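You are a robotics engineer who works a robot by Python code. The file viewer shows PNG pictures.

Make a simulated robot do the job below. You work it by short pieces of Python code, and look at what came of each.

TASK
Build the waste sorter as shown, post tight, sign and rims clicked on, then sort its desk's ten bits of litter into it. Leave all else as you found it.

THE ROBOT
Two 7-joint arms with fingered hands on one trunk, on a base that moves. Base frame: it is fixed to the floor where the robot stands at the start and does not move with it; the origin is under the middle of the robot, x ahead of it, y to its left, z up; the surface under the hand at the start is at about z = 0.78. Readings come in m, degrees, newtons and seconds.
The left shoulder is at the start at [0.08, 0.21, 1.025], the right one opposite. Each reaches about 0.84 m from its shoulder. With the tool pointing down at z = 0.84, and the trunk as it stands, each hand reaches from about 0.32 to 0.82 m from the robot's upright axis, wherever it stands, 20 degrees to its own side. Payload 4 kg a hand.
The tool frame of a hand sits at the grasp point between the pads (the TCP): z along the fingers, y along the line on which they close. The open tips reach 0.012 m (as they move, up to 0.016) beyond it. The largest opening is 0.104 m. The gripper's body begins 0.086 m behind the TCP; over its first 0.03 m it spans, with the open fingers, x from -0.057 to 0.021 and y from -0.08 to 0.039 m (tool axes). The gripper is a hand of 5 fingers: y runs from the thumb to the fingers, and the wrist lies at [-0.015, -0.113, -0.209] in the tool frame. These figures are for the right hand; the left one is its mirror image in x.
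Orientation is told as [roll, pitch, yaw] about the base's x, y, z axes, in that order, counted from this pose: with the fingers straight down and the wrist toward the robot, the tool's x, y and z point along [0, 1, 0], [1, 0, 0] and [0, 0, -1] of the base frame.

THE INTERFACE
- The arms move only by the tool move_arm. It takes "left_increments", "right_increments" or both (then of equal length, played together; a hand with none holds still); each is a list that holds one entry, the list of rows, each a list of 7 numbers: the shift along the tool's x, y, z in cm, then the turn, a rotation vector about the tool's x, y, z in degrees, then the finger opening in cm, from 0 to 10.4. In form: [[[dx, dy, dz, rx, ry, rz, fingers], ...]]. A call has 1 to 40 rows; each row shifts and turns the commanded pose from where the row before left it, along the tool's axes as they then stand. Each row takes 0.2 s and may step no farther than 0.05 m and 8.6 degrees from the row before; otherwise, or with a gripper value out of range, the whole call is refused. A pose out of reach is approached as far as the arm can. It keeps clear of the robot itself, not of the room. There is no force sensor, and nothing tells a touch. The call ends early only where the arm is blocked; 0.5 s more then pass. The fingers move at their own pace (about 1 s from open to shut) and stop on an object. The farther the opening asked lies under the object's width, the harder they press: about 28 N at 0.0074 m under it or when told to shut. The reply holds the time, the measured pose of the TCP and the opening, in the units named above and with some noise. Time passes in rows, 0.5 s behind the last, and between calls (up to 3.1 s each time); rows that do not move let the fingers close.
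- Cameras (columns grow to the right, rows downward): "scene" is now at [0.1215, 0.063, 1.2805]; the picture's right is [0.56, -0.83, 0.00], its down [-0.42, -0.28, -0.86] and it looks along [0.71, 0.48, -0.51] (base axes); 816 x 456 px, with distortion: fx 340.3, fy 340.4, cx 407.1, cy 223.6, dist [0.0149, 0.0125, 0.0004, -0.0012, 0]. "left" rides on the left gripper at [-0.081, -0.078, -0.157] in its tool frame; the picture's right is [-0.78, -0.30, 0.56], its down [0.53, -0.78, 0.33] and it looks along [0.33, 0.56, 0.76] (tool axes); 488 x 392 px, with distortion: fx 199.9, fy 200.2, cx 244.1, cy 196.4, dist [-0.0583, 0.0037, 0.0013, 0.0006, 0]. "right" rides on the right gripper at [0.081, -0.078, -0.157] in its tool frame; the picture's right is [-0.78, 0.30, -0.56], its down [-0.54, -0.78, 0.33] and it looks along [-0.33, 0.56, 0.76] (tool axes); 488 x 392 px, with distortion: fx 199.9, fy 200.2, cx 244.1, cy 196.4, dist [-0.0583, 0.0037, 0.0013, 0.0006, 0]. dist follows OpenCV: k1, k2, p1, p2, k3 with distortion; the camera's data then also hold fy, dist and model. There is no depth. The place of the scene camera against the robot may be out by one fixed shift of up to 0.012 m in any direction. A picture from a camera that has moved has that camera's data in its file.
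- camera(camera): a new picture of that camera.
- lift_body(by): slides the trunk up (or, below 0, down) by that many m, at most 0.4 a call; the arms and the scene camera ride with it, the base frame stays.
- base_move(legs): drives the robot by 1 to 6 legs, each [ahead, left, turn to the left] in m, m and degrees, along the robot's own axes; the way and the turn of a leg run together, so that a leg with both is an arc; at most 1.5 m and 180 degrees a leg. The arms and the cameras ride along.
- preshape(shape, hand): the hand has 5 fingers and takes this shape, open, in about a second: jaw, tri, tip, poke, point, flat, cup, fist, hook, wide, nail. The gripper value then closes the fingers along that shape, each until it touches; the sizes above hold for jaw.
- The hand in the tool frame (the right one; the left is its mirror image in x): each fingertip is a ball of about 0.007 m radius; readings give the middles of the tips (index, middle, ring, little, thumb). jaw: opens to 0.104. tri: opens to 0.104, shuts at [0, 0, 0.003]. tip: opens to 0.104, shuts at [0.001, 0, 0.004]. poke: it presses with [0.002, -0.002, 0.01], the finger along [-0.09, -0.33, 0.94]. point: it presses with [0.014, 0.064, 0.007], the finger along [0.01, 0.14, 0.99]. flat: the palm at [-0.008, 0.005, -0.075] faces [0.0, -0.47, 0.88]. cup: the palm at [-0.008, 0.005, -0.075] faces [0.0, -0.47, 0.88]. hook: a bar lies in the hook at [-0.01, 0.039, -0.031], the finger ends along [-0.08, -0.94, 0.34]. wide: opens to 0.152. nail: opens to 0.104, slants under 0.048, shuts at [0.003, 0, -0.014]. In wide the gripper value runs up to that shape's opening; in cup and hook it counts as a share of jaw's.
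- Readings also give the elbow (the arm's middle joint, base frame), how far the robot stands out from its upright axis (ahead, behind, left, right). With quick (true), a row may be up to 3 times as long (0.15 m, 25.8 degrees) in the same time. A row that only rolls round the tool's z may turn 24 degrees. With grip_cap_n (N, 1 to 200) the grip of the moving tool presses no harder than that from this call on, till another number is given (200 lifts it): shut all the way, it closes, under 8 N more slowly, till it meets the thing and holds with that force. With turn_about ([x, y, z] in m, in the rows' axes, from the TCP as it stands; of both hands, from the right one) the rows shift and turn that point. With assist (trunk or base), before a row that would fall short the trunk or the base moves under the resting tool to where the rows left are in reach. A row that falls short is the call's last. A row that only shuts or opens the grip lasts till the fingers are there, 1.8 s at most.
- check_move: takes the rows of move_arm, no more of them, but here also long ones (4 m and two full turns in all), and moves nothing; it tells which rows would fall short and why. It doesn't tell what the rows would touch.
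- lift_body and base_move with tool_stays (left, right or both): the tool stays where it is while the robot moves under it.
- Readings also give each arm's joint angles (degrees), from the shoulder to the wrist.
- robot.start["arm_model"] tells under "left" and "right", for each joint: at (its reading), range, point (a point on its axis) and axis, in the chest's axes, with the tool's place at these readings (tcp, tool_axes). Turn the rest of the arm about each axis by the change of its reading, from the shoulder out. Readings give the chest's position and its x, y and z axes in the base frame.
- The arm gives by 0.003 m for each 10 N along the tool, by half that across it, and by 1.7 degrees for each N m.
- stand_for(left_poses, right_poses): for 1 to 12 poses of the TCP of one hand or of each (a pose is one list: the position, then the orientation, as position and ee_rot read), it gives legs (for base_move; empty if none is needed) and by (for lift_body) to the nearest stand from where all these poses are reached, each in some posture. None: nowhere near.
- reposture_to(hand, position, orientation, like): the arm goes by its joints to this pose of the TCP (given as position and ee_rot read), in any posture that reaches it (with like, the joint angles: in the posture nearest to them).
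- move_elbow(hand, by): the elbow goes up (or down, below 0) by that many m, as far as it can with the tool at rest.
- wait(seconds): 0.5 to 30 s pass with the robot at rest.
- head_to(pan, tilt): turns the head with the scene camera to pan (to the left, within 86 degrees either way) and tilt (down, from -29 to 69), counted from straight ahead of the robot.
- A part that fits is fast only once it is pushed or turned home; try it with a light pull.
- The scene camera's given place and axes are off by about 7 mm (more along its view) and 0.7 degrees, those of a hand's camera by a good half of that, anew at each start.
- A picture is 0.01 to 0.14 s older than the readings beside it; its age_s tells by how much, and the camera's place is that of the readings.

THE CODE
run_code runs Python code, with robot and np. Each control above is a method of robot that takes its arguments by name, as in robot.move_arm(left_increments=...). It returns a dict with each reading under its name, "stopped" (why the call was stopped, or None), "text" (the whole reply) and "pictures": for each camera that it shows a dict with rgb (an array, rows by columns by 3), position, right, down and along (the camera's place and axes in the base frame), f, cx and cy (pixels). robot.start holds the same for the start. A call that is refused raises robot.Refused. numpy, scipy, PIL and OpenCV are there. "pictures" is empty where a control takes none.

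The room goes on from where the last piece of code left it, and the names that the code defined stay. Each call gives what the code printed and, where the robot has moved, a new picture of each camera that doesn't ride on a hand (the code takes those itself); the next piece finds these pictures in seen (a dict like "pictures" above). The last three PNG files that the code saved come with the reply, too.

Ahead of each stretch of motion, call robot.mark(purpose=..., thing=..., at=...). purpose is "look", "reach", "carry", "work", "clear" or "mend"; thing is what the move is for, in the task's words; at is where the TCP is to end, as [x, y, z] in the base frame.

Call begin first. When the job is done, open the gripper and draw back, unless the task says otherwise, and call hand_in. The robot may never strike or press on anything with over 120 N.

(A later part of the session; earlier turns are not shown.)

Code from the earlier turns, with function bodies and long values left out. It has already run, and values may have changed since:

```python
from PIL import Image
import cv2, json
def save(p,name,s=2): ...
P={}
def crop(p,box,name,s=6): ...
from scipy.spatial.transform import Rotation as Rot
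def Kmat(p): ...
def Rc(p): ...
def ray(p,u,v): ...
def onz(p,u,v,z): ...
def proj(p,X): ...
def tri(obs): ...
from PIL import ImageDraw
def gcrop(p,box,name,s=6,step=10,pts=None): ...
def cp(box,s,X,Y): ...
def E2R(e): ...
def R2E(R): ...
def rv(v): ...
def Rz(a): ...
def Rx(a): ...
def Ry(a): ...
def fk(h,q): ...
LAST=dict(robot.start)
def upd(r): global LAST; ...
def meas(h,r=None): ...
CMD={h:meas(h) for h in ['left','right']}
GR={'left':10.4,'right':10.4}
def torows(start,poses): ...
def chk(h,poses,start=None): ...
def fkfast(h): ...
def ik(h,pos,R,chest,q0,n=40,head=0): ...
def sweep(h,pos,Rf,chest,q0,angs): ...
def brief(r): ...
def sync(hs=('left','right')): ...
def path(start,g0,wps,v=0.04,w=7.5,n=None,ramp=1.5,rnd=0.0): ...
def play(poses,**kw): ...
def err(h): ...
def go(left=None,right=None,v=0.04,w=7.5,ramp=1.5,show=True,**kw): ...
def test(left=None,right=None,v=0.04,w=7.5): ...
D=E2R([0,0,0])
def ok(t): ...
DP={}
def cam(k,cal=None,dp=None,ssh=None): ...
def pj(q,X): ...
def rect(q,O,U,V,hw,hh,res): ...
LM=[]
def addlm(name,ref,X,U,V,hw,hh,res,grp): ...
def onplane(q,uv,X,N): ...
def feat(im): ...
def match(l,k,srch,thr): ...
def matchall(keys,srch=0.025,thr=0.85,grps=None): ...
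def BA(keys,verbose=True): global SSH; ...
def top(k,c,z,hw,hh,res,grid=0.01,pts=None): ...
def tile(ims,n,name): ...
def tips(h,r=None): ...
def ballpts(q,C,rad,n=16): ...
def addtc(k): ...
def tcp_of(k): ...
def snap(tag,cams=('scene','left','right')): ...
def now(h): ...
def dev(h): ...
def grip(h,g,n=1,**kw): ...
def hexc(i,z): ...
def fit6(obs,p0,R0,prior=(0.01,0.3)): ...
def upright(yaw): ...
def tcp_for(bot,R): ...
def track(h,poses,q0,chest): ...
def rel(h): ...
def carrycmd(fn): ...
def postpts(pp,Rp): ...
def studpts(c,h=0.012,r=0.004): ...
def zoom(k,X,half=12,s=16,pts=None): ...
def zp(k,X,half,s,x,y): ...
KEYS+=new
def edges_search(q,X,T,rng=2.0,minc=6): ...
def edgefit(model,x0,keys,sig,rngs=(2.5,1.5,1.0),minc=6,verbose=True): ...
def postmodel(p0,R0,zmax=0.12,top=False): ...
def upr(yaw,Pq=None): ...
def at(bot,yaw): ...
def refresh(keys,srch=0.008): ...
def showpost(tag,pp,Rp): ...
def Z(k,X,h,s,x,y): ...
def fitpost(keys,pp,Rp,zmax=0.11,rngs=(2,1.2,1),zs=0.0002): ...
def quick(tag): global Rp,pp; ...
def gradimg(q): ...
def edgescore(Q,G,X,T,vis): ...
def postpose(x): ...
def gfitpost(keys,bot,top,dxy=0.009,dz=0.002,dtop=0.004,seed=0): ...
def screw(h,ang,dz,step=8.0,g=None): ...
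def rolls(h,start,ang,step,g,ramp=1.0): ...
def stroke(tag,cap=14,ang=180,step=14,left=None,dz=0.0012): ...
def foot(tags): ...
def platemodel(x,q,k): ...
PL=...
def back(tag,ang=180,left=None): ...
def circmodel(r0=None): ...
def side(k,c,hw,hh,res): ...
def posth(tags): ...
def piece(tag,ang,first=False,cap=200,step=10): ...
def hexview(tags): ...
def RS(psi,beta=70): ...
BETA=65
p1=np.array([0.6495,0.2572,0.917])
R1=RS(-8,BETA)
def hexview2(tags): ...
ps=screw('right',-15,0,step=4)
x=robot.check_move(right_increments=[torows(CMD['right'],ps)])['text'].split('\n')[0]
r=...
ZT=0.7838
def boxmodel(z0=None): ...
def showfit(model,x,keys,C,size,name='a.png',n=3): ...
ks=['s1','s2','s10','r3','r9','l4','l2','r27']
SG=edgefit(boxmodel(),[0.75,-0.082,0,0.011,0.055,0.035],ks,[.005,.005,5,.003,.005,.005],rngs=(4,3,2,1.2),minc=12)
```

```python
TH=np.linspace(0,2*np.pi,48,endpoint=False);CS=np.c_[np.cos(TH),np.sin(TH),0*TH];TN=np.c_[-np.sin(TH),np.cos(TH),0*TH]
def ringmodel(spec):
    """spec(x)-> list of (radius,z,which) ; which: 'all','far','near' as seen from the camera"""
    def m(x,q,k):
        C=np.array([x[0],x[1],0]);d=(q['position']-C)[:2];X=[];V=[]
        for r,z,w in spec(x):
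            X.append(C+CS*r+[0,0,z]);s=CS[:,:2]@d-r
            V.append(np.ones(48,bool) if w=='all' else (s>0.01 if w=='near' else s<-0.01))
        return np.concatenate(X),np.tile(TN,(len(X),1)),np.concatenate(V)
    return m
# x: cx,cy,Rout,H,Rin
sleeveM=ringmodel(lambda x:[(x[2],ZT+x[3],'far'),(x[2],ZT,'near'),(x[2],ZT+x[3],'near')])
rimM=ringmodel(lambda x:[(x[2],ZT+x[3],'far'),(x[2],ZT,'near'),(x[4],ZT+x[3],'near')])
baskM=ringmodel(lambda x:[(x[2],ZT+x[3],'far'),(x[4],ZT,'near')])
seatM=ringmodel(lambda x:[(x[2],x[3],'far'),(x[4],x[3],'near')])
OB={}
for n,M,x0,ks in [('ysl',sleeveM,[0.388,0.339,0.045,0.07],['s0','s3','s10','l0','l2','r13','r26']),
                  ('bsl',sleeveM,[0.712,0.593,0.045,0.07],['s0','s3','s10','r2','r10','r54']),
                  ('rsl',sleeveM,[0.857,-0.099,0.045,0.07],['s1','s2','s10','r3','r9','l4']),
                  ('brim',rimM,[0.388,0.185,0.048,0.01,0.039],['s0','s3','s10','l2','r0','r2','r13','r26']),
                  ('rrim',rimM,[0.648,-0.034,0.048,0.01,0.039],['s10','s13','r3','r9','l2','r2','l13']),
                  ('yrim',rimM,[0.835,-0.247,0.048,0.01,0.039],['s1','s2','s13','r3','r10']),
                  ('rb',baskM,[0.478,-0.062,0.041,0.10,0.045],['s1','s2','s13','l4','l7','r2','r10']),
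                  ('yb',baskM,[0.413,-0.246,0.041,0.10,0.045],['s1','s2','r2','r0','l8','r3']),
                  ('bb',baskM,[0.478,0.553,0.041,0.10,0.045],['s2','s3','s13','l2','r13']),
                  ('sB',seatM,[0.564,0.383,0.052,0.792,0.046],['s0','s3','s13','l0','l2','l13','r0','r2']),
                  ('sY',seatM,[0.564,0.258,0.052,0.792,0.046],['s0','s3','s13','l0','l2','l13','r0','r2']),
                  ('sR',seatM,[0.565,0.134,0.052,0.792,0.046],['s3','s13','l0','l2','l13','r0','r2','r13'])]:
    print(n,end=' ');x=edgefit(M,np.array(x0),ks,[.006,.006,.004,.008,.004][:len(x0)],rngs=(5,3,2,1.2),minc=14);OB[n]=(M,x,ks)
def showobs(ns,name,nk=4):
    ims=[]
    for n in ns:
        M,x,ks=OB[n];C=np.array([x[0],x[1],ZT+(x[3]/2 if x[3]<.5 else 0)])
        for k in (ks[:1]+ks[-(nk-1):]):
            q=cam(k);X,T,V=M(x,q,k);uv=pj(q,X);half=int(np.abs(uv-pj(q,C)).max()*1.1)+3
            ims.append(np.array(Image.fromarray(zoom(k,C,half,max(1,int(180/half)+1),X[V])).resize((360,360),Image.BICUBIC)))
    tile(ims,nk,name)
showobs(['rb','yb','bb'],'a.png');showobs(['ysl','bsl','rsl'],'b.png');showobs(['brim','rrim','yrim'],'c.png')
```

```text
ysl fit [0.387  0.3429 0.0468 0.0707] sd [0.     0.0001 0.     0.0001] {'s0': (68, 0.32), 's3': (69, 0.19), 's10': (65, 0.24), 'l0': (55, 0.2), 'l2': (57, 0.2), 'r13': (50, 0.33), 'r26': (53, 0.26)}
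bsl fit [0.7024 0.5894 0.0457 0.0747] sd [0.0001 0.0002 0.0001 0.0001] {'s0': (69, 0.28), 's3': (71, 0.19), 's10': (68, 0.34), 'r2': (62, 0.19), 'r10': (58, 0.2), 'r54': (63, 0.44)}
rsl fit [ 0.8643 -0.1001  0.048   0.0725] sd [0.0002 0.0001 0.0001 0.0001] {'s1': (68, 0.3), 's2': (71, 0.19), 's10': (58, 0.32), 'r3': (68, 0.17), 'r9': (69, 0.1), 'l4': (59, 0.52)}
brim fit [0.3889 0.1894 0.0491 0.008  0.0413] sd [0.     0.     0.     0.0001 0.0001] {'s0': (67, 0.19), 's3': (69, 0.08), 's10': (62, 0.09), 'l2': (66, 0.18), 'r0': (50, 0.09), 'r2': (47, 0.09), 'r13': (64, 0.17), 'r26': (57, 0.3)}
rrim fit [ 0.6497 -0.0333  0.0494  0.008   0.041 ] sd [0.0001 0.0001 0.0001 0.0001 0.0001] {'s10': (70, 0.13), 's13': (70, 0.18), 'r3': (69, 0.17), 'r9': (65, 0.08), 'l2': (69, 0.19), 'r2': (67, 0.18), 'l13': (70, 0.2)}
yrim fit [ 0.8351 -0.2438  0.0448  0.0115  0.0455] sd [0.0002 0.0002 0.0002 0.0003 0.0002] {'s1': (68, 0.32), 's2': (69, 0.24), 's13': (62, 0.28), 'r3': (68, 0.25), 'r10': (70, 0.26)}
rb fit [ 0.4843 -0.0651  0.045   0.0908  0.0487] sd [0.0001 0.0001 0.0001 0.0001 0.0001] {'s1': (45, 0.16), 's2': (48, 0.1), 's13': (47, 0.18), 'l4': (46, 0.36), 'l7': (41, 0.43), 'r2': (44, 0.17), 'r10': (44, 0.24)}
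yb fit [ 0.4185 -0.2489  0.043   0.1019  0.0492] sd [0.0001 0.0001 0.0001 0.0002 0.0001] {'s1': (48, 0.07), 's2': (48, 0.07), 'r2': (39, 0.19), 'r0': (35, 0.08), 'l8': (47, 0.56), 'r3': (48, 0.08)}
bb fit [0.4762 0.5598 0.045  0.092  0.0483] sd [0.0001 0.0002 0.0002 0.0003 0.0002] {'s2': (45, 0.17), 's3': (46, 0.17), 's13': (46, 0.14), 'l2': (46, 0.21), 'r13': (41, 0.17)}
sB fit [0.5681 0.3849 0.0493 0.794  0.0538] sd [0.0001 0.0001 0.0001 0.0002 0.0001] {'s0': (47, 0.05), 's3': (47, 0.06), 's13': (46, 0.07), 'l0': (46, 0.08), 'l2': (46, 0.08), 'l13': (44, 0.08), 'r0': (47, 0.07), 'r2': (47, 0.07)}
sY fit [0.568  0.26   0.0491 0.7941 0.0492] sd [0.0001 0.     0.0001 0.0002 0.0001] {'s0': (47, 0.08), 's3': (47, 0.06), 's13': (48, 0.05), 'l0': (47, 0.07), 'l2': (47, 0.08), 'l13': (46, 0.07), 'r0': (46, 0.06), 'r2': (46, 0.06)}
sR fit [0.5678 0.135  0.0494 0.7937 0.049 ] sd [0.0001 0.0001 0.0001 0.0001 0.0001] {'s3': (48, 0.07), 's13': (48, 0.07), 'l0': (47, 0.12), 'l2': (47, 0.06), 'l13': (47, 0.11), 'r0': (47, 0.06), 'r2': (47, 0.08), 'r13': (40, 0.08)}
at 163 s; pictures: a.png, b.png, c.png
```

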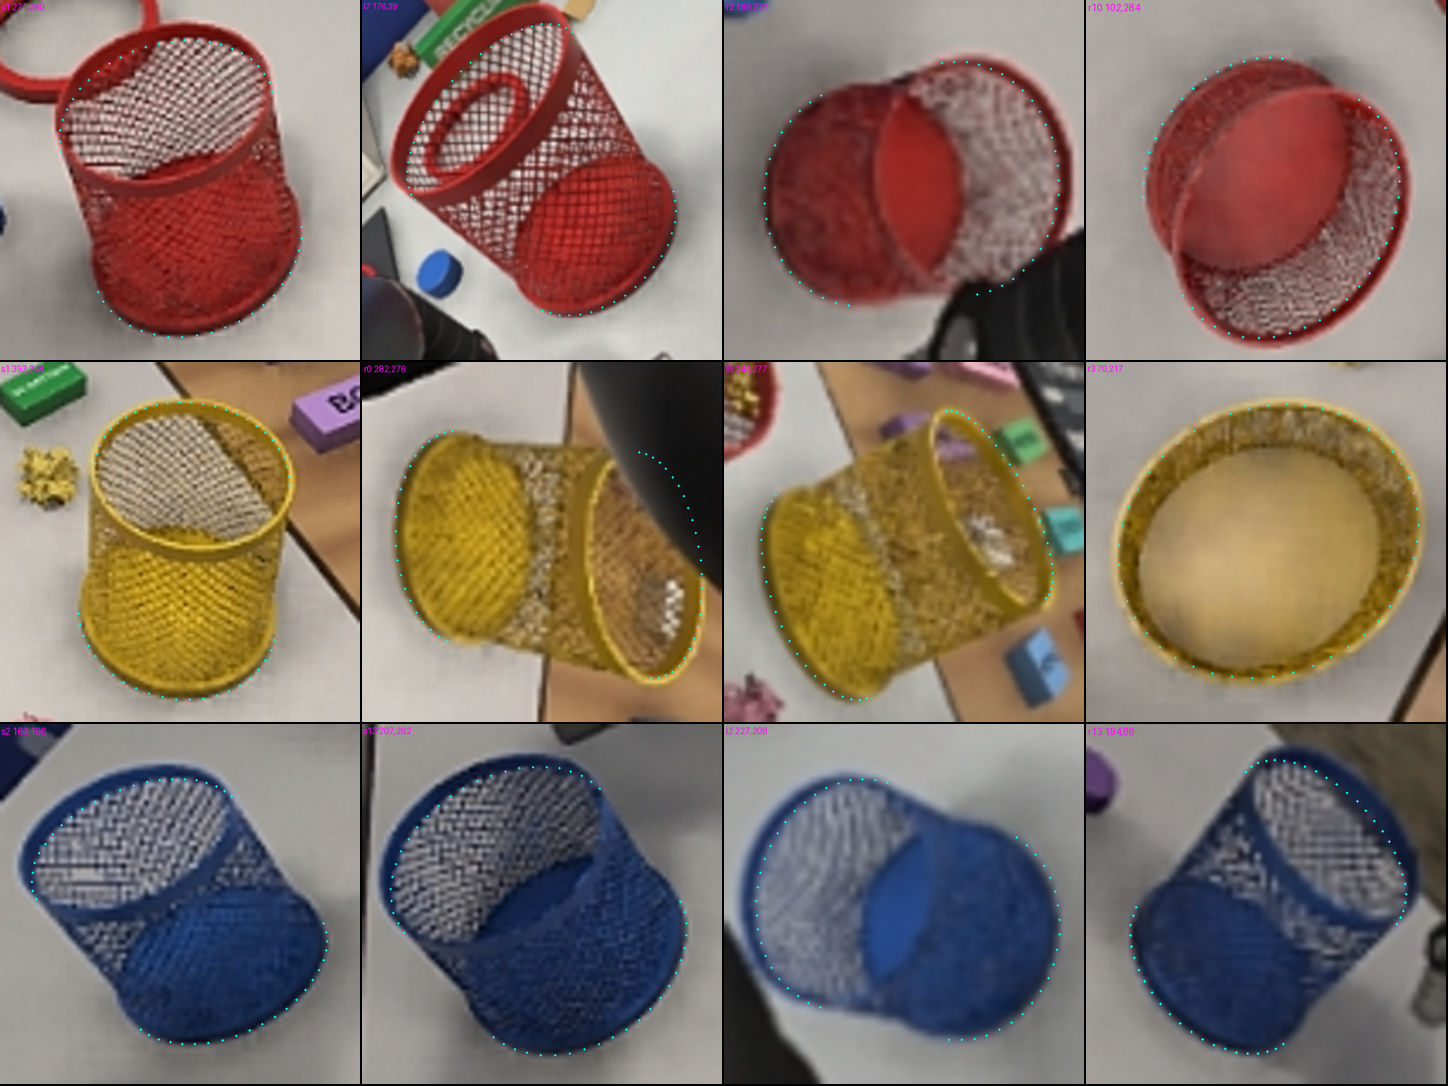

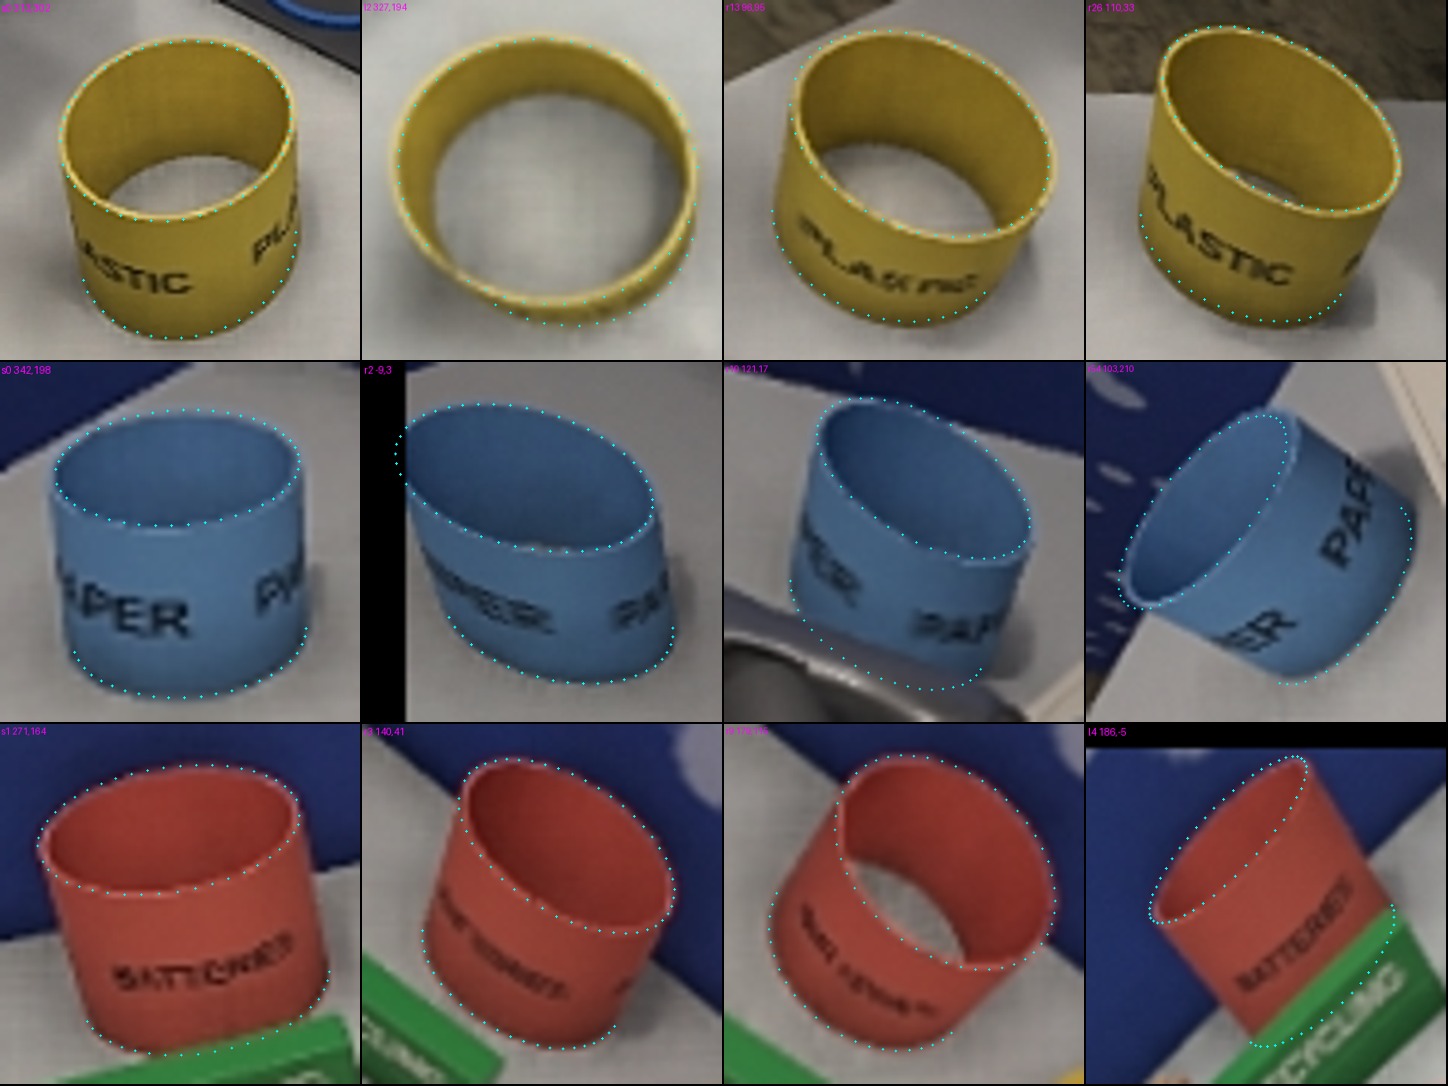

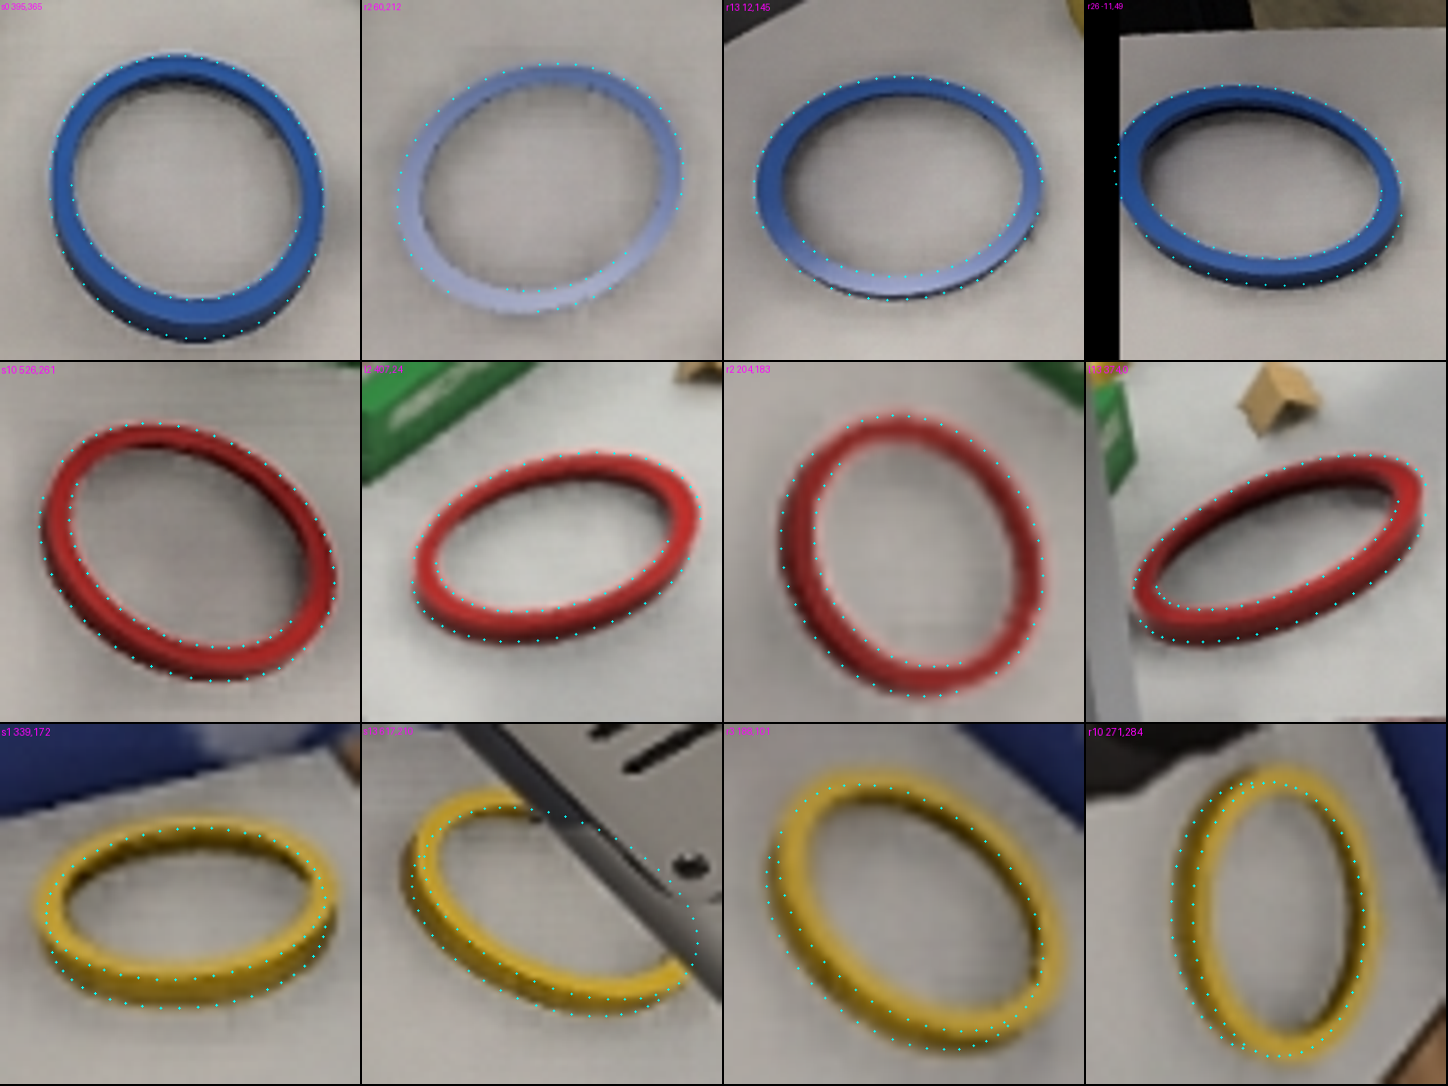

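```python
bM=ringmodel(lambda x:[(0.045,ZT+0.100,'far'),(0.045,ZT+0.090,'far'),(0.048,ZT,'near')])
sM=ringmodel(lambda x:[(0.048,ZT+0.072,'far'),(0.048,ZT,'near')])
rM=ringmodel(lambda x:[(0.049,ZT+0.0085,'far'),(0.049,ZT,'near')])
POS={}
for n,M in [('rb',bM),('yb',bM),('bb',bM),('ysl',sM),('bsl',sM),('rsl',sM),('brim',rM),('rrim',rM),('yrim',rM)]:
    print(n,end=' ');POS[n]=edgefit(M,OB[n][1][:2],OB[n][2],[.004,.004],rngs=(2,1.2,1),minc=10)
def unwrap(k,c,r=0.048,z0=ZT,H=0.072):
    q=cam(k);a=np.radians(np.linspace(90,330,1200));z=np.linspace(z0+H,z0,140);A,Zz=np.meshgrid(a,z)
    X=np.c_[c[0]+r*np.cos(A).ravel(),c[1]+r*np.sin(A).ravel(),Zz.ravel()];uv=pj(q,X).astype(np.float32)
    im=cv2.remap(q['rgb'],uv[:,0].reshape(A.shape),uv[:,1].reshape(A.shape),cv2.INTER_CUBIC)
    d=q['position'][:2]-c;im[:,(np.cos(a)*d[0]+np.sin(a)*d[1])<r+0.03]=0
    im=Image.fromarray(im);dr=ImageDraw.Draw(im)
    for b in range(90,331,15): dr.text(((b-90)*5,0),'|%d'%b,fill=(255,255,255))
    dr.text((0,120),k,fill=(255,0,255));return np.array(im)
tile([unwrap(k,POS[n]) for n,k in [('ysl','s0'),('ysl','r13'),('bsl','s0'),('bsl','s10'),('bsl','r54'),('rsl','s1'),('rsl','r3')]],1,'a.png')
```

```text
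rb fit [ 0.485  -0.0652] sd [0.0001 0.    ] {'s1': (71, 0.35), 's2': (74, 0.23), 's13': (71, 0.34), 'l4': (57, 0.22), 'l7': (67, 0.34), 'r2': (65, 0.15), 'r10': (71, 0.14)}
yb fit [ 0.4181 -0.2481] sd [0.0001 0.0001] {'s1': (68, 0.27), 's2': (70, 0.21), 'r2': (64, 0.35), 'r0': (51, 0.28), 'l8': (66, 0.4), 'r3': (77, 0.49)}
bb fit [0.4768 0.5611] sd [0.0001 0.0001] {'s2': (69, 0.26), 's3': (70, 0.26), 's13': (70, 0.26), 'l2': (72, 0.12), 'r13': (68, 0.13)}
ysl fit [0.3875 0.3412] sd [0.0001 0.0001] {'s0': (41, 0.39), 's3': (42, 0.26), 's10': (39, 0.39), 'l0': (27, 0.39), 'l2': (37, 0.51), 'r13': (36, 0.37), 'r26': (36, 0.43)}
bsl fit [0.7031 0.5907] sd [0.0001 0.0001] {'s0': (47, 0.25), 's3': (48, 0.13), 's10': (47, 0.25), 'r2': (42, 0.13), 'r10': (34, 0.25), 'r54': (39, 0.37)}
rsl fit [ 0.8642 -0.1001] sd [0.0001 0.0001] {'s1': (45, 0.13), 's2': (48, 0.13), 's10': (37, 0.25), 'r3': (47, 0.13), 'r9': (47, 0.13), 'l4': (38, 0.38)}
brim fit [0.3888 0.1894] sd [0. 0.] {'s0': (45, 0.13), 's3': (47, 0.13), 's10': (46, 0.13), 'l2': (46, 0.25), 'r0': (40, 0.13), 'r2': (39, 0.13), 'r13': (46, 0.25), 'r26': (33, 0.37)}
rrim fit [ 0.6494 -0.0333] sd [0.0001 0.0001] {'s10': (47, 0.13), 's13': (47, 0.13), 'r3': (47, 0.14), 'r9': (46, 0.14), 'l2': (47, 0.25), 'r2': (46, 0.12), 'l13': (42, 0.26)}
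yrim fit [ 0.8398 -0.2451] sd [0.0001 0.0001] {'s1': (43, 0.22), 's2': (40, 0.11), 's13': (42, 0.16), 'r3': (41, 0.2), 'r10': (41, 0.16)}
at 163 s; pictures: a.png
```

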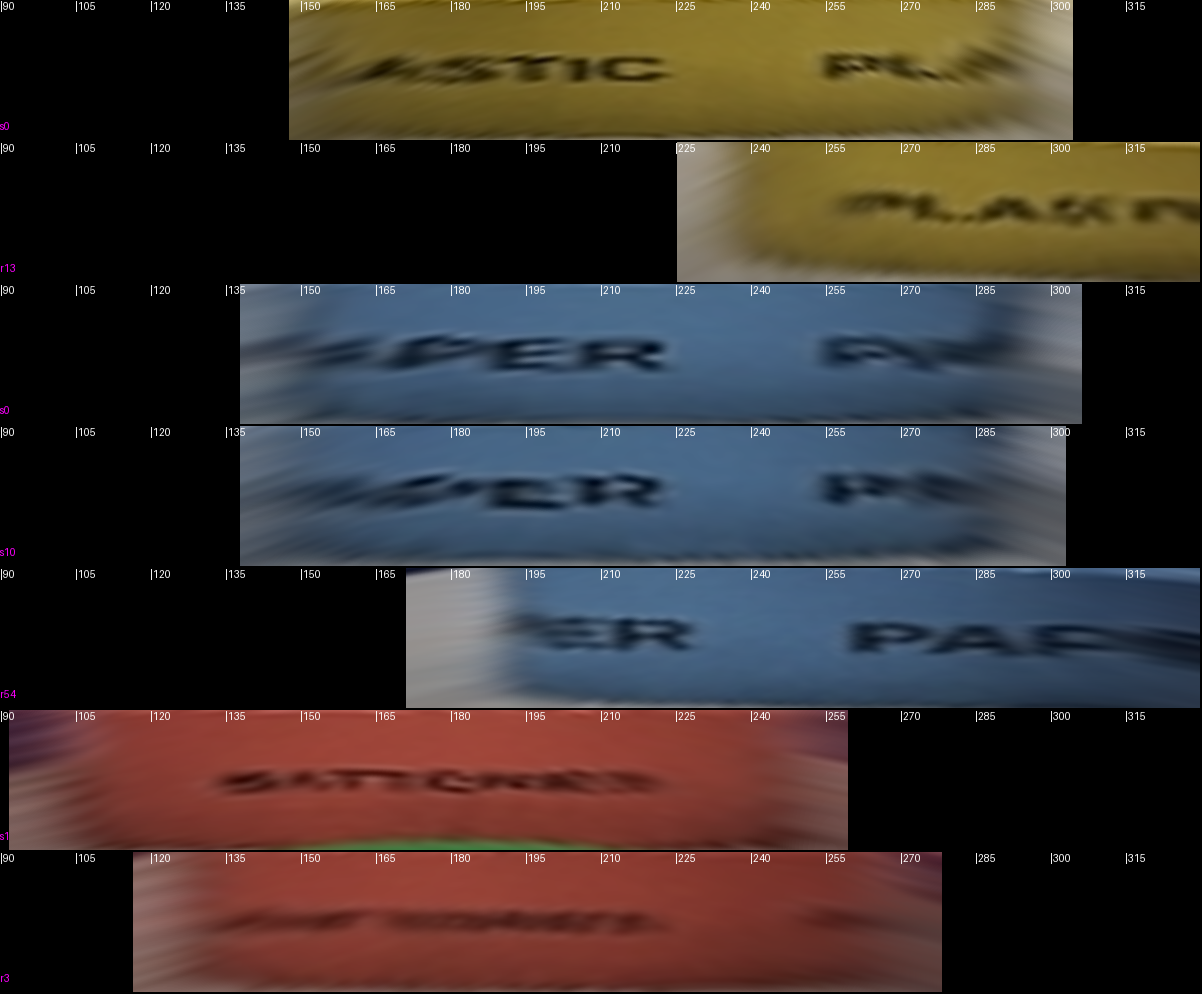

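```python
def Y(a): return E2R([0,0,a])
def preview(h,ps,every=4):
    tr=track(h,ps,LAST[h+'_joint angles'],np.array(LAST['chest position']))
    for (q,e,pts),p in list(zip(tr,ps))[::every]+[(tr[-1],ps[-1])]: print(' ',h[0],np.round(p[0],3),q.round(),round(e,3),'elb',pts[3].round(2),'wr',pts[5].round(2))
def check(d):
    N=max(len(x) for x in d.values());dd={h:x+[x[-1]]*(N-len(x)) for h,x in d.items()}
    if N>40:
        idx=np.unique(np.linspace(0,N-1,40).round().astype(int));dd={h:[x[i] for i in idx] for h,x in dd.items()}
    x=robot.check_move(**{h+'_increments':[torows(CMD[h],v)] for h,v in dd.items()})
    t='; '.join(l for l in x['text'].split('\n') if 'fingertips' not in l);print(N,t);return ok(t)
def chain(h,*segs):
    """segs: lists of poses or ('p',wps,kw)"""
    out=[];cur=CMD[h];g=GR[h]
    for s in segs:
        if isinstance(s,tuple): s=path(cur,g,s[0],**s[1])
        elif isinstance(s,(int,float)): s=[(cur[0],cur[1],float(s))]
        out+=s;cur=(out[-1][0],out[-1][1]);g=out[-1][2]
    return out
pR,RR=CMD['right'];pL,RL=CMD['left']
SGc=np.array([0.758,-0.0812]);
Rps=chain('right',3.6,([(pR-RR[:,2]*0.045,RR,4.0),([0.66,0.05,0.97],Rz(-15)@Rx(25)@D,4.2),([0.755,-0.0812,0.875],Y(0.3),4.2)],{}))
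BB=POS['bb']
Lps=chain('left',([(pL+[0,0,0.06],RL,3),([0.55,0.46,0.935],Y(-50),9),([BB[0]+0.005,BB[1]-0.003,0.93],Y(-80),10.4)],dict(n=len(Rps))))
check({'right':Rps,'left':Lps});preview('right',Rps);preview('left',Lps)
```

```text
16 every row is in reach
  r [0.648 0.258 0.917] [  9.  29. -79.  91. -38. -73. 151.] 0.0 elb [ 0.34 -0.07  0.94] wr [0.43 0.21 0.99]
  r [0.622 0.18  0.952] [ 39.  29. -91. 113. -21. -71. 119.] 0.0 elb [ 0.3  -0.14  0.94] wr [0.42 0.12 1.06]
  r [0.649 0.08  0.969] [ 50.  55. -82. 112.  28. -71.  84.] 0.0 elb [ 0.35 -0.23  1.03] wr [0.5  0.01 1.14]
  r [ 0.709 -0.029  0.928] [ 52.  68. -84.  91.  47. -63.  50.] 0.0 elb [ 0.36 -0.26  1.09] wr [ 0.59 -0.07  1.13]
  r [ 0.755 -0.081  0.875] [ 47.  69. -87.  73.  50. -54.  33.] 0.0 elb [ 0.38 -0.25  1.1 ] wr [ 0.64 -0.1   1.08]
  l [0.567 0.39  0.805] [  69.    1.  -52.  104. -149.   75.  134.] 0.0 elb [0.19 0.39 0.91] wr [0.46 0.47 1.  ]
  l [0.564 0.404 0.893] [  64.   19.  -51.  111. -137.   90.  145.] 0.0 elb [0.23 0.48 0.92] wr [0.47 0.49 1.1 ]
  l [0.547 0.469 0.935] [  67.   36.  -45.  103. -117.  103.  133.] 0.0 elb [0.26 0.55 0.96] wr [0.49 0.57 1.14]
  l [0.511 0.526 0.934] [  72.   41.  -44.   94. -106.  113.  112.] 0.0 elb [0.25 0.57 0.97] wr [0.49 0.64 1.14]
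  l [0.482 0.558 0.93 ] [ 81.  48. -53.  89. -98. 115. 100.] 0.0 elb [0.22 0.6  1.  ] wr [0.48 0.67 1.14]
at 163 s; pictures: scene
```

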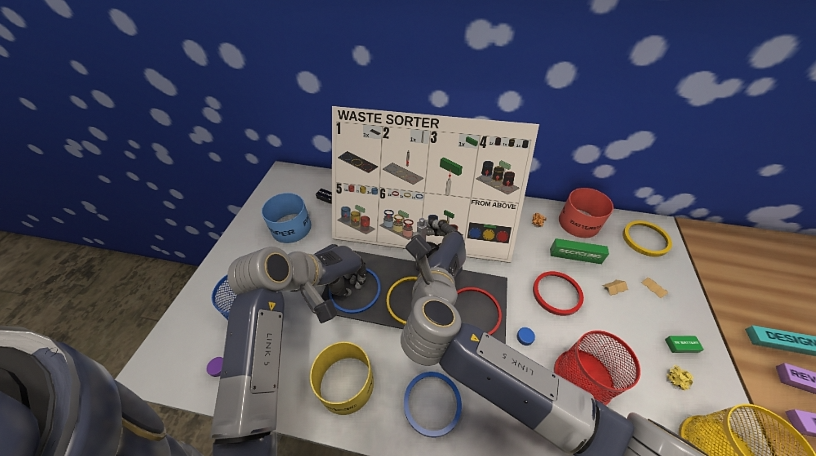

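```python
robot.mark(purpose="reach", thing="sign", at=[0.758,-0.0812,0.81])
r=play({'right':Rps,'left':Lps});brief(r);print(dev('right'),dev('left'))
snap('60');refresh(['s60','l60','r60'])
save(P['r60'],'a.png');save(P['l60'],'b.png')
```

```text
t 167.0 stopped None | base [0.122, 0.1818, -0.4] chest z 1.2054
  left [0.4812, 0.5542, 0.9301] [0.0, -0.1, -80.0] open 0.0986 jaw q [88.6, 55.8, -67.4, 91.7, -87.2, 105.4, 101.8] elb [0.194, 0.6356, 1.0311]
  right [0.7537, -0.0818, 0.8775] [-0.1, 0.1, 0.0] open 0.0423 tri q [47.5, 70.4, -89.0, 74.3, 50.8, -53.6, 34.5] elb [0.3799, -0.2482, 1.1067]
  * left joints allow a turn about the tool's z of [210.0, -90.0]
  * right joints allow a turn about the tool's z of [110.0, -90.0]
(array([-0. , -2. ,  3.6]), array([-0.19,  0.05, -0.37])) (array([-1.8, -3.5,  1.9]), array([-0.05, -0.11,  0.02]))
s60 26 [-0.   0.2 -0.2] [-0.    0.01 -0.  ] | l60 12 [-0.1  1.1 -0.9] [-0.02  0.04  0.06] | r60 few 2
at 167 s; pictures: scene, a.png, b.png
```

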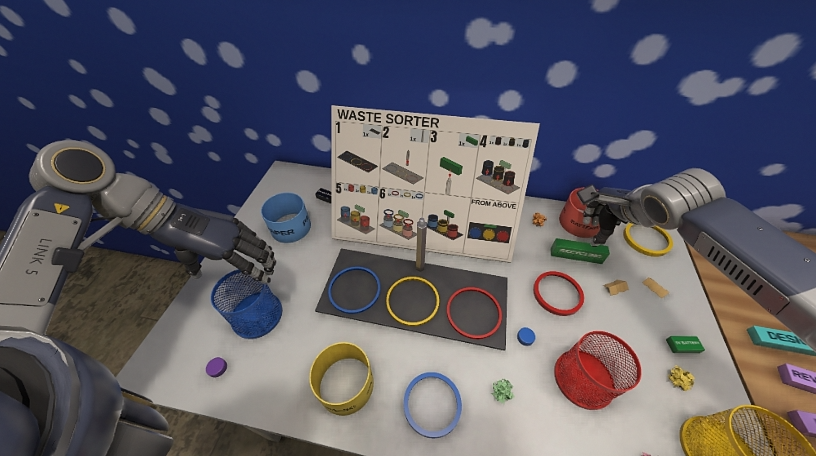

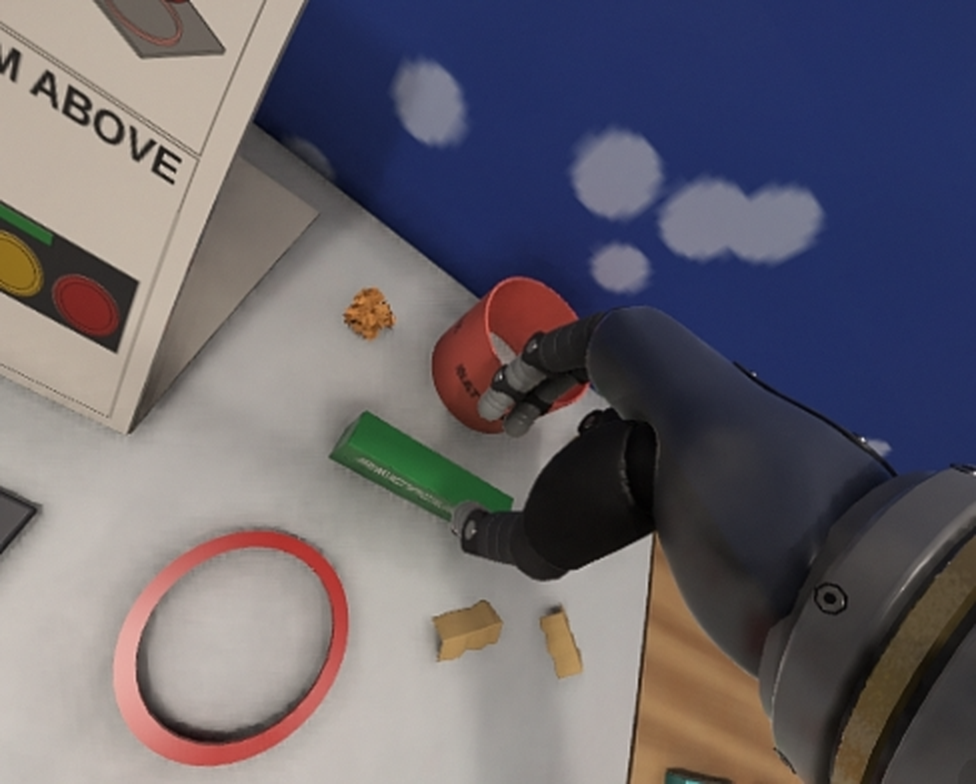

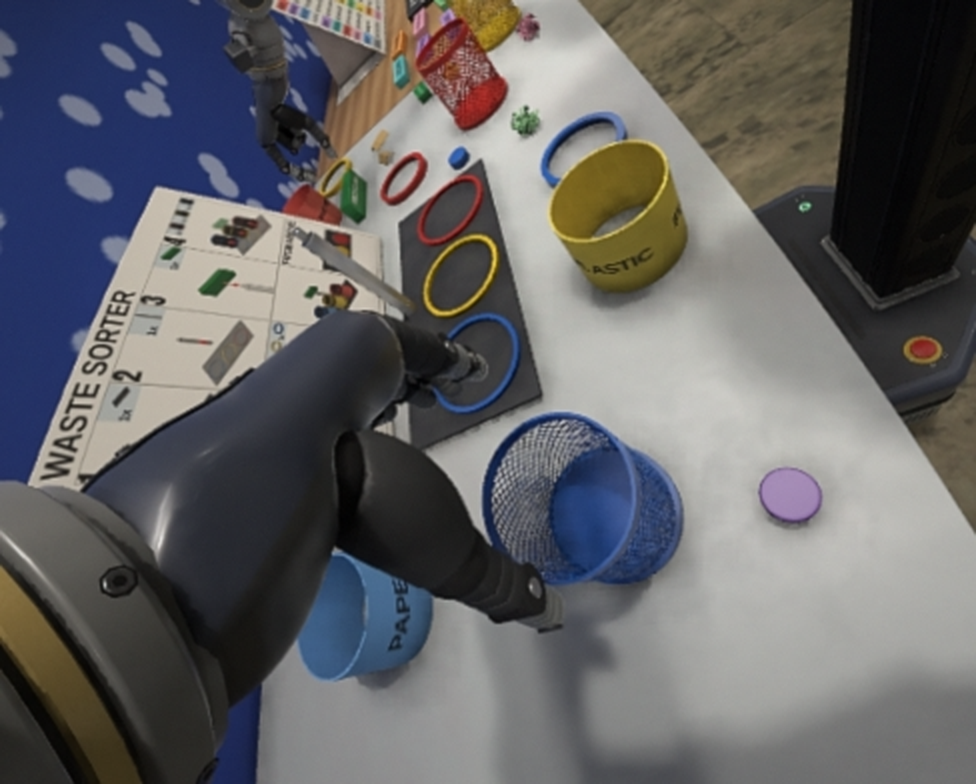

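```python
for l in LM:
    if l['grp'] in('seat','corner'): l['frozen']=True
new=['r25','r27','r54','l26','l60','r60','s60','r45','r26']
matchall(new,0.008,0.88,grps=['board','wall']);KEYS+=[k for k in new if k not in KEYS];BA(KEYS)
PL=edgefit(platemodel,PL,['s60','l60','r60'],[.003,.003,1,1e-5,1e-5,1e-5,1e-5],rngs=(2,1.2),minc=15)
ks=['s1','s10','r3','r9','r27','r60','l60']
SG=edgefit(boxmodel(),[0.758,-0.0812,0.3,0.011,0.055,0.038],ks,[.003,.003,3,.002,.002,.003],rngs=(2,1.2,1),minc=10)
showfit(boxmodel(),SG,['r60','l60','r27','s1'],[SG[0],SG[1],0.8],0.07,n=4)
pp,Rp=gfitpost(['l60','s60'],[0.650,0.260,0.7866],[0.650,0.260],dxy=0.003,dz=0.0005)
tile([zoom(k,pp+[0,0,.15],16,14,postpts(pp,Rp)) for k in ['l60','s60']],2,'b.png')
```

```text
r25 8; r27 7; r54 17; l26 3; l60 12; r60 2; s60 26; r45 7; r26 2; 
s [-1.3 -0.4 -0.7] [ 0.16 -0.42  0.12] sd [1.  1.6 1.5]
l [-0.9  0.6  7.7] [-0.11 -0.28 -0.07] sd [0.4 0.4 0.4]
r [-3.5  2.2  3.3] [-0.37  0.08 -0.42] sd [0.3 0.4 0.4]
ssh [-4.3 -5.6  1. ]
{'s0': 0.05, 's1': 0.09, 's2': 0.03, 's3': 0.05, 'l0': 0.1, 'l2': 0.07, 'l3': 0.06, 'r0': 0.07, 'r2': 0.07, 'r3': 0.25, 'l4': 0.07, 's4': 0.04, 'l7': 0.08, 'l6': 0.1, 'l8': 0.08, 's8': 0.04, 's9': 0.06, 'r9': 0.11, 'l9': 0.09, 's10': 0.04, 'r10': 0.1, 'l10': 0.11, 's13': 0.05, 'r13': 0.18, 'l13': 0.11, 'r25': 0.2, 'r27': 0.17, 'r54': 0.08, 'l26': 0.25, 'l60': 0.08, 'r60': 0.12, 's60': 0.03, 'r45': 0.14, 'r26': 0.04}
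seatB [0.5635 0.3815 0.7947] [0.5 0.4 0.7] 11
seatY [0.5639 0.2565 0.7941] [0.4 0.3 0.6] 13
seatR [0.5649 0.1328 0.7938] [0.4 0.3 0.6] 10
cFL [0.6615 0.4464 0.7864] [0.6 0.5 0.8] 12
cNL [0.5077 0.446  0.7847] [0.4 0.4 0.7] 15
cNR [0.51   0.0694 0.7843] [0.3 0.3 0.5] 15
cFR [0.6659 0.0698 0.7855] [0.4 0.3 0.5] 17
fit [ 0.5858  0.2594 -0.117   0.08    0.1899  0.7866  0.7838] sd [0.0001 0.0001 0.0402 0.     0.     0.     0.    ] {'s60': (95, 0.07), 'l60': (91, 0.1), 'r60': (2, 0.4)}
fit [ 0.7582 -0.0818  0.2122  0.0113  0.0547  0.0363] sd [0.0001 0.0001 0.1168 0.0001 0.0001 0.0001] {'s1': (52, 0.13), 's10': (58, 0.23), 'r3': (59, 0.13), 'r9': (50, 0.12), 'r27': (59, 0.13), 'r60': (44, 0.14), 'l60': (52, 0.25)}
post foot-stud mm [  0.6  -0.5 -12. ] axis [-0.006  0.001  1.   ] roll 12.1 score 359
at 167 s; pictures: a.png, b.png
```

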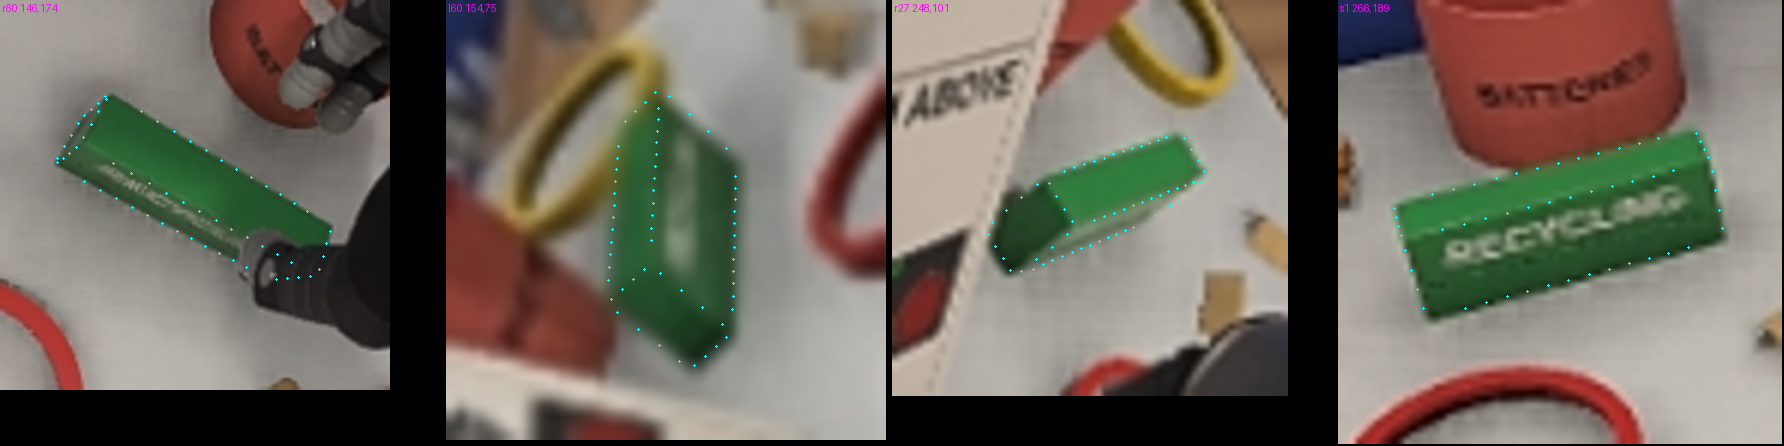

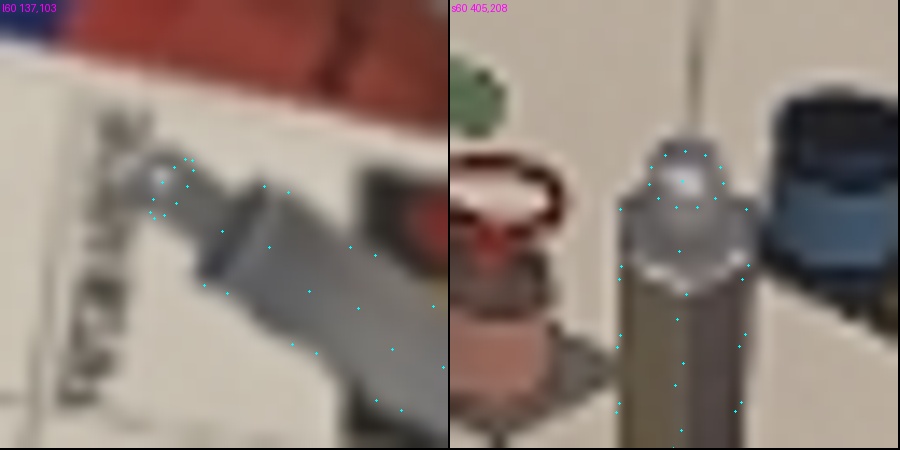

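```python
PX=np.array([0.6503,0.2593])
tg=np.array([0.7582,-0.0818+0.0015,0.810-0.002])
ps=chain('right',([(tg,Y(0.4),3.6)],dict(v=0.025)),2.6,0)
r=play({'right':ps},grip_cap_n=16);print(r['t'],r['stopped'],r['right_opening'],r['right_fingertips'],dev('right'))
snap('61');refresh(['s61','l61'])
def box6(p0,R0,h):
    h=np.array(h)
    def m(x,q,k):
        R=cv2.Rodrigues(x[3:6])[0]@R0;C=p0+x[:3];c=R.T@(q['position']-C);X=[];T=[];V=[]
        for ax in range(3):
            o=[i for i in range(3) if i!=ax]
            for s1 in(-1,1):
                for s2 in(-1,1):
                    v=(c[o[0]]*s1>h[o[0]]+.004) or (c[o[1]]*s2>h[o[1]]+.004)
                    for t in np.linspace(-.85,.85,16 if ax==1 else 5):
                        p=np.zeros(3);p[ax]=t*h[ax];p[o[0]]=s1*h[o[0]];p[o[1]]=s2*h[o[1]];X.append(p);T.append(np.eye(3)[ax]);V.append(v)
        return C+np.array(X)@R.T,np.array(T)@R.T,np.array(V)
    return m
SH=[0.011,0.055,0.018]
def fitsign(tag,C,R,cams='rls',rngs=(2.5,1.5,1),name='a.png'):
    ks=[c+tag for c in cams];M=box6(np.array(C),R,SH);x=edgefit(M,np.zeros(6),ks,[.002]*3+[.03]*3,rngs=rngs,minc=10)
    C2,R2=C+x[:3],cv2.Rodrigues(x[3:])[0]@R;print('sign',C2,'rpy',Rot.from_matrix(R2).as_euler('xyz',degrees=True).round(2))
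    showfit(M,x,ks,C2,0.075,name);return C2,R2
C,Rs=fitsign('61',np.array([0.7582,-0.0818,ZT+0.018]),Rz(0.2))
```

```text
170.0 None 0.0213 [[0.0093, 0.0152, 0.0028], [-0.0088, 0.0162, 0.0027], [-0.0244, -0.0069, -0.0619], [-0.0366, -0.0085, -0.0666], [0.0003, -0.0145, 0.0019]] (array([ 0.5, -0.8,  1.7]), array([-0.12,  0.15, -0.02]))
s61 27 [-0.   0.1 -0.1] [-0.    0.   -0.01] | l61 14 [-0.   0.6 -0.6] [-0.02  0.02  0.04] | 
fit [ 0.0005 -0.0009 -0.0017  0.0068  0.0668 -0.0132] sd [0.0002 0.0001 0.0003 0.0033 0.0043 0.0031] {'r61': (48, 0.13), 'l61': (64, 0.16), 's61': (67, 0.26)}
sign [ 0.7587 -0.0827  0.8001] rpy [ 0.38  3.83 -0.54]
at 170 s; pictures: scene, a.png
```

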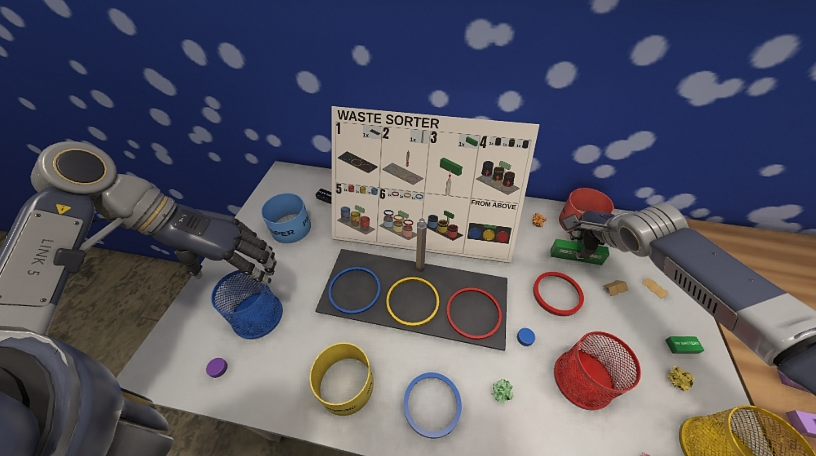

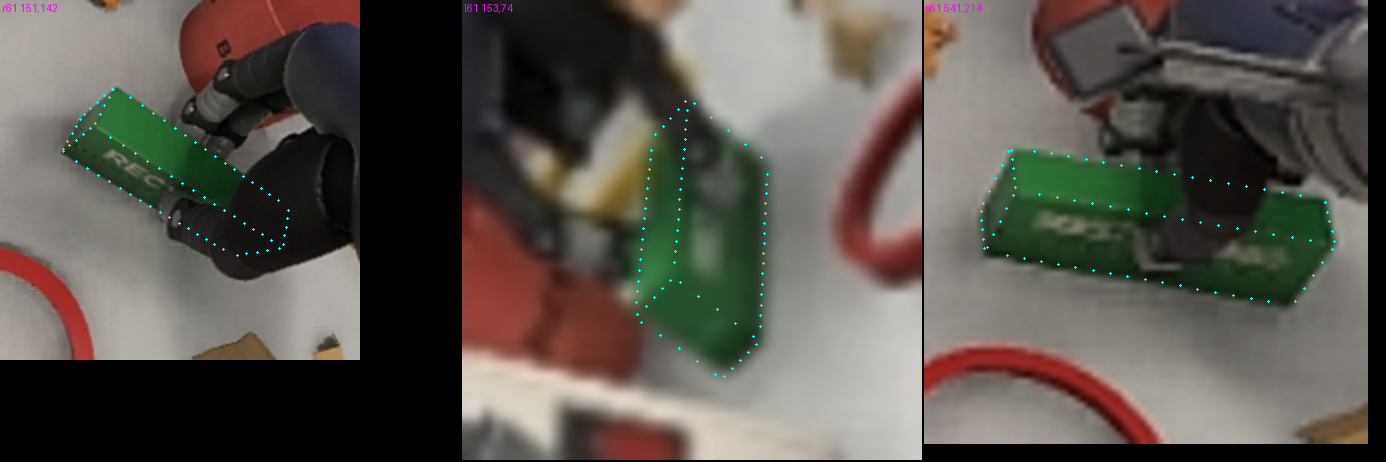

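```python
pt,Rt=tcp_of('r61');SIGN=(Rt.T@(np.array([0.7585,-0.0822,ZT+0.018])-pt),Rt.T@Rz(0.0));print(SIGN)
def signat(zb,yaw=-0.1,xy=None):
    Rw=Rz(yaw);R=Rw@SIGN[1].T;xy=PX if xy is None else xy
    return np.array([xy[0],xy[1],zb+0.018])-R@SIGN[0],R
pT,RT=signat(0.9506+0.005)
ps=chain('right',([([0.752,-0.080,0.85],None),([0.69,0.0,0.95],None),([0.655,0.14,0.992],RT),(pT,RT)],{}))
if check({'right':ps}):
    robot.mark(purpose="carry", thing="sign", at=[float(x) for x in pT])
    r=play({'right':ps});print(r['t'],r['stopped'],r['right_opening'],r['right_fingertips'],dev('right'),r['right_joint angles'])
    snap('62');refresh(['s62','l62','r62'])
    pt,Rt=tcp_of('r62');C,Rs=fitsign('62',pt+Rt@SIGN[0],Rt@SIGN[1]);print('pred',pt+Rt@SIGN[0],'hole',C-Rs[:,2]*0.018)
```

```text
(array([-0.0011, -0.0002,  0.0079]), array([[-0.0066,  1.    , -0.002 ],
       [ 1.    ,  0.0066, -0.0026],
       [-0.0026, -0.002 , -1.    ]]))
14 every row is in reach
173.7 None 0.0207 [[0.0093, 0.0152, 0.0028], [-0.0088, 0.0162, 0.0027], [-0.0246, -0.005, -0.0656], [-0.0363, -0.0058, -0.0702], [0.0, -0.0154, 0.0022]] (array([-0.1, -0.9,  0.1]), array([-0.08,  0.01,  0.1 ])) [0.9, 81.0, -82.6, 81.9, 43.7, -88.4, 77.8]
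s62 16 [-0.   0.1 -0. ] [ 0.    0.01 -0.  ] | l62 12 [-0.1  0.7 -0.6] [-0.02  0.02  0.04] | r62 10 [0.4 0.5 0.1] [ 0.05 -0.02  0.02] | 
fit [ 0.0011  0.0003 -0.0017  0.0174  0.0665  0.0153] sd [0.0001 0.0001 0.0002 0.0031 0.004  0.003 ] {'r62': (46, 0.14), 'l62': (62, 0.32), 's62': (62, 0.15)}
sign [0.6513 0.2587 0.972 ] rpy [0.95 3.81 0.91]
pred [0.6502 0.2584 0.9737] hole [0.6501 0.259  0.9541]
at 174 s; pictures: scene, a.png
```

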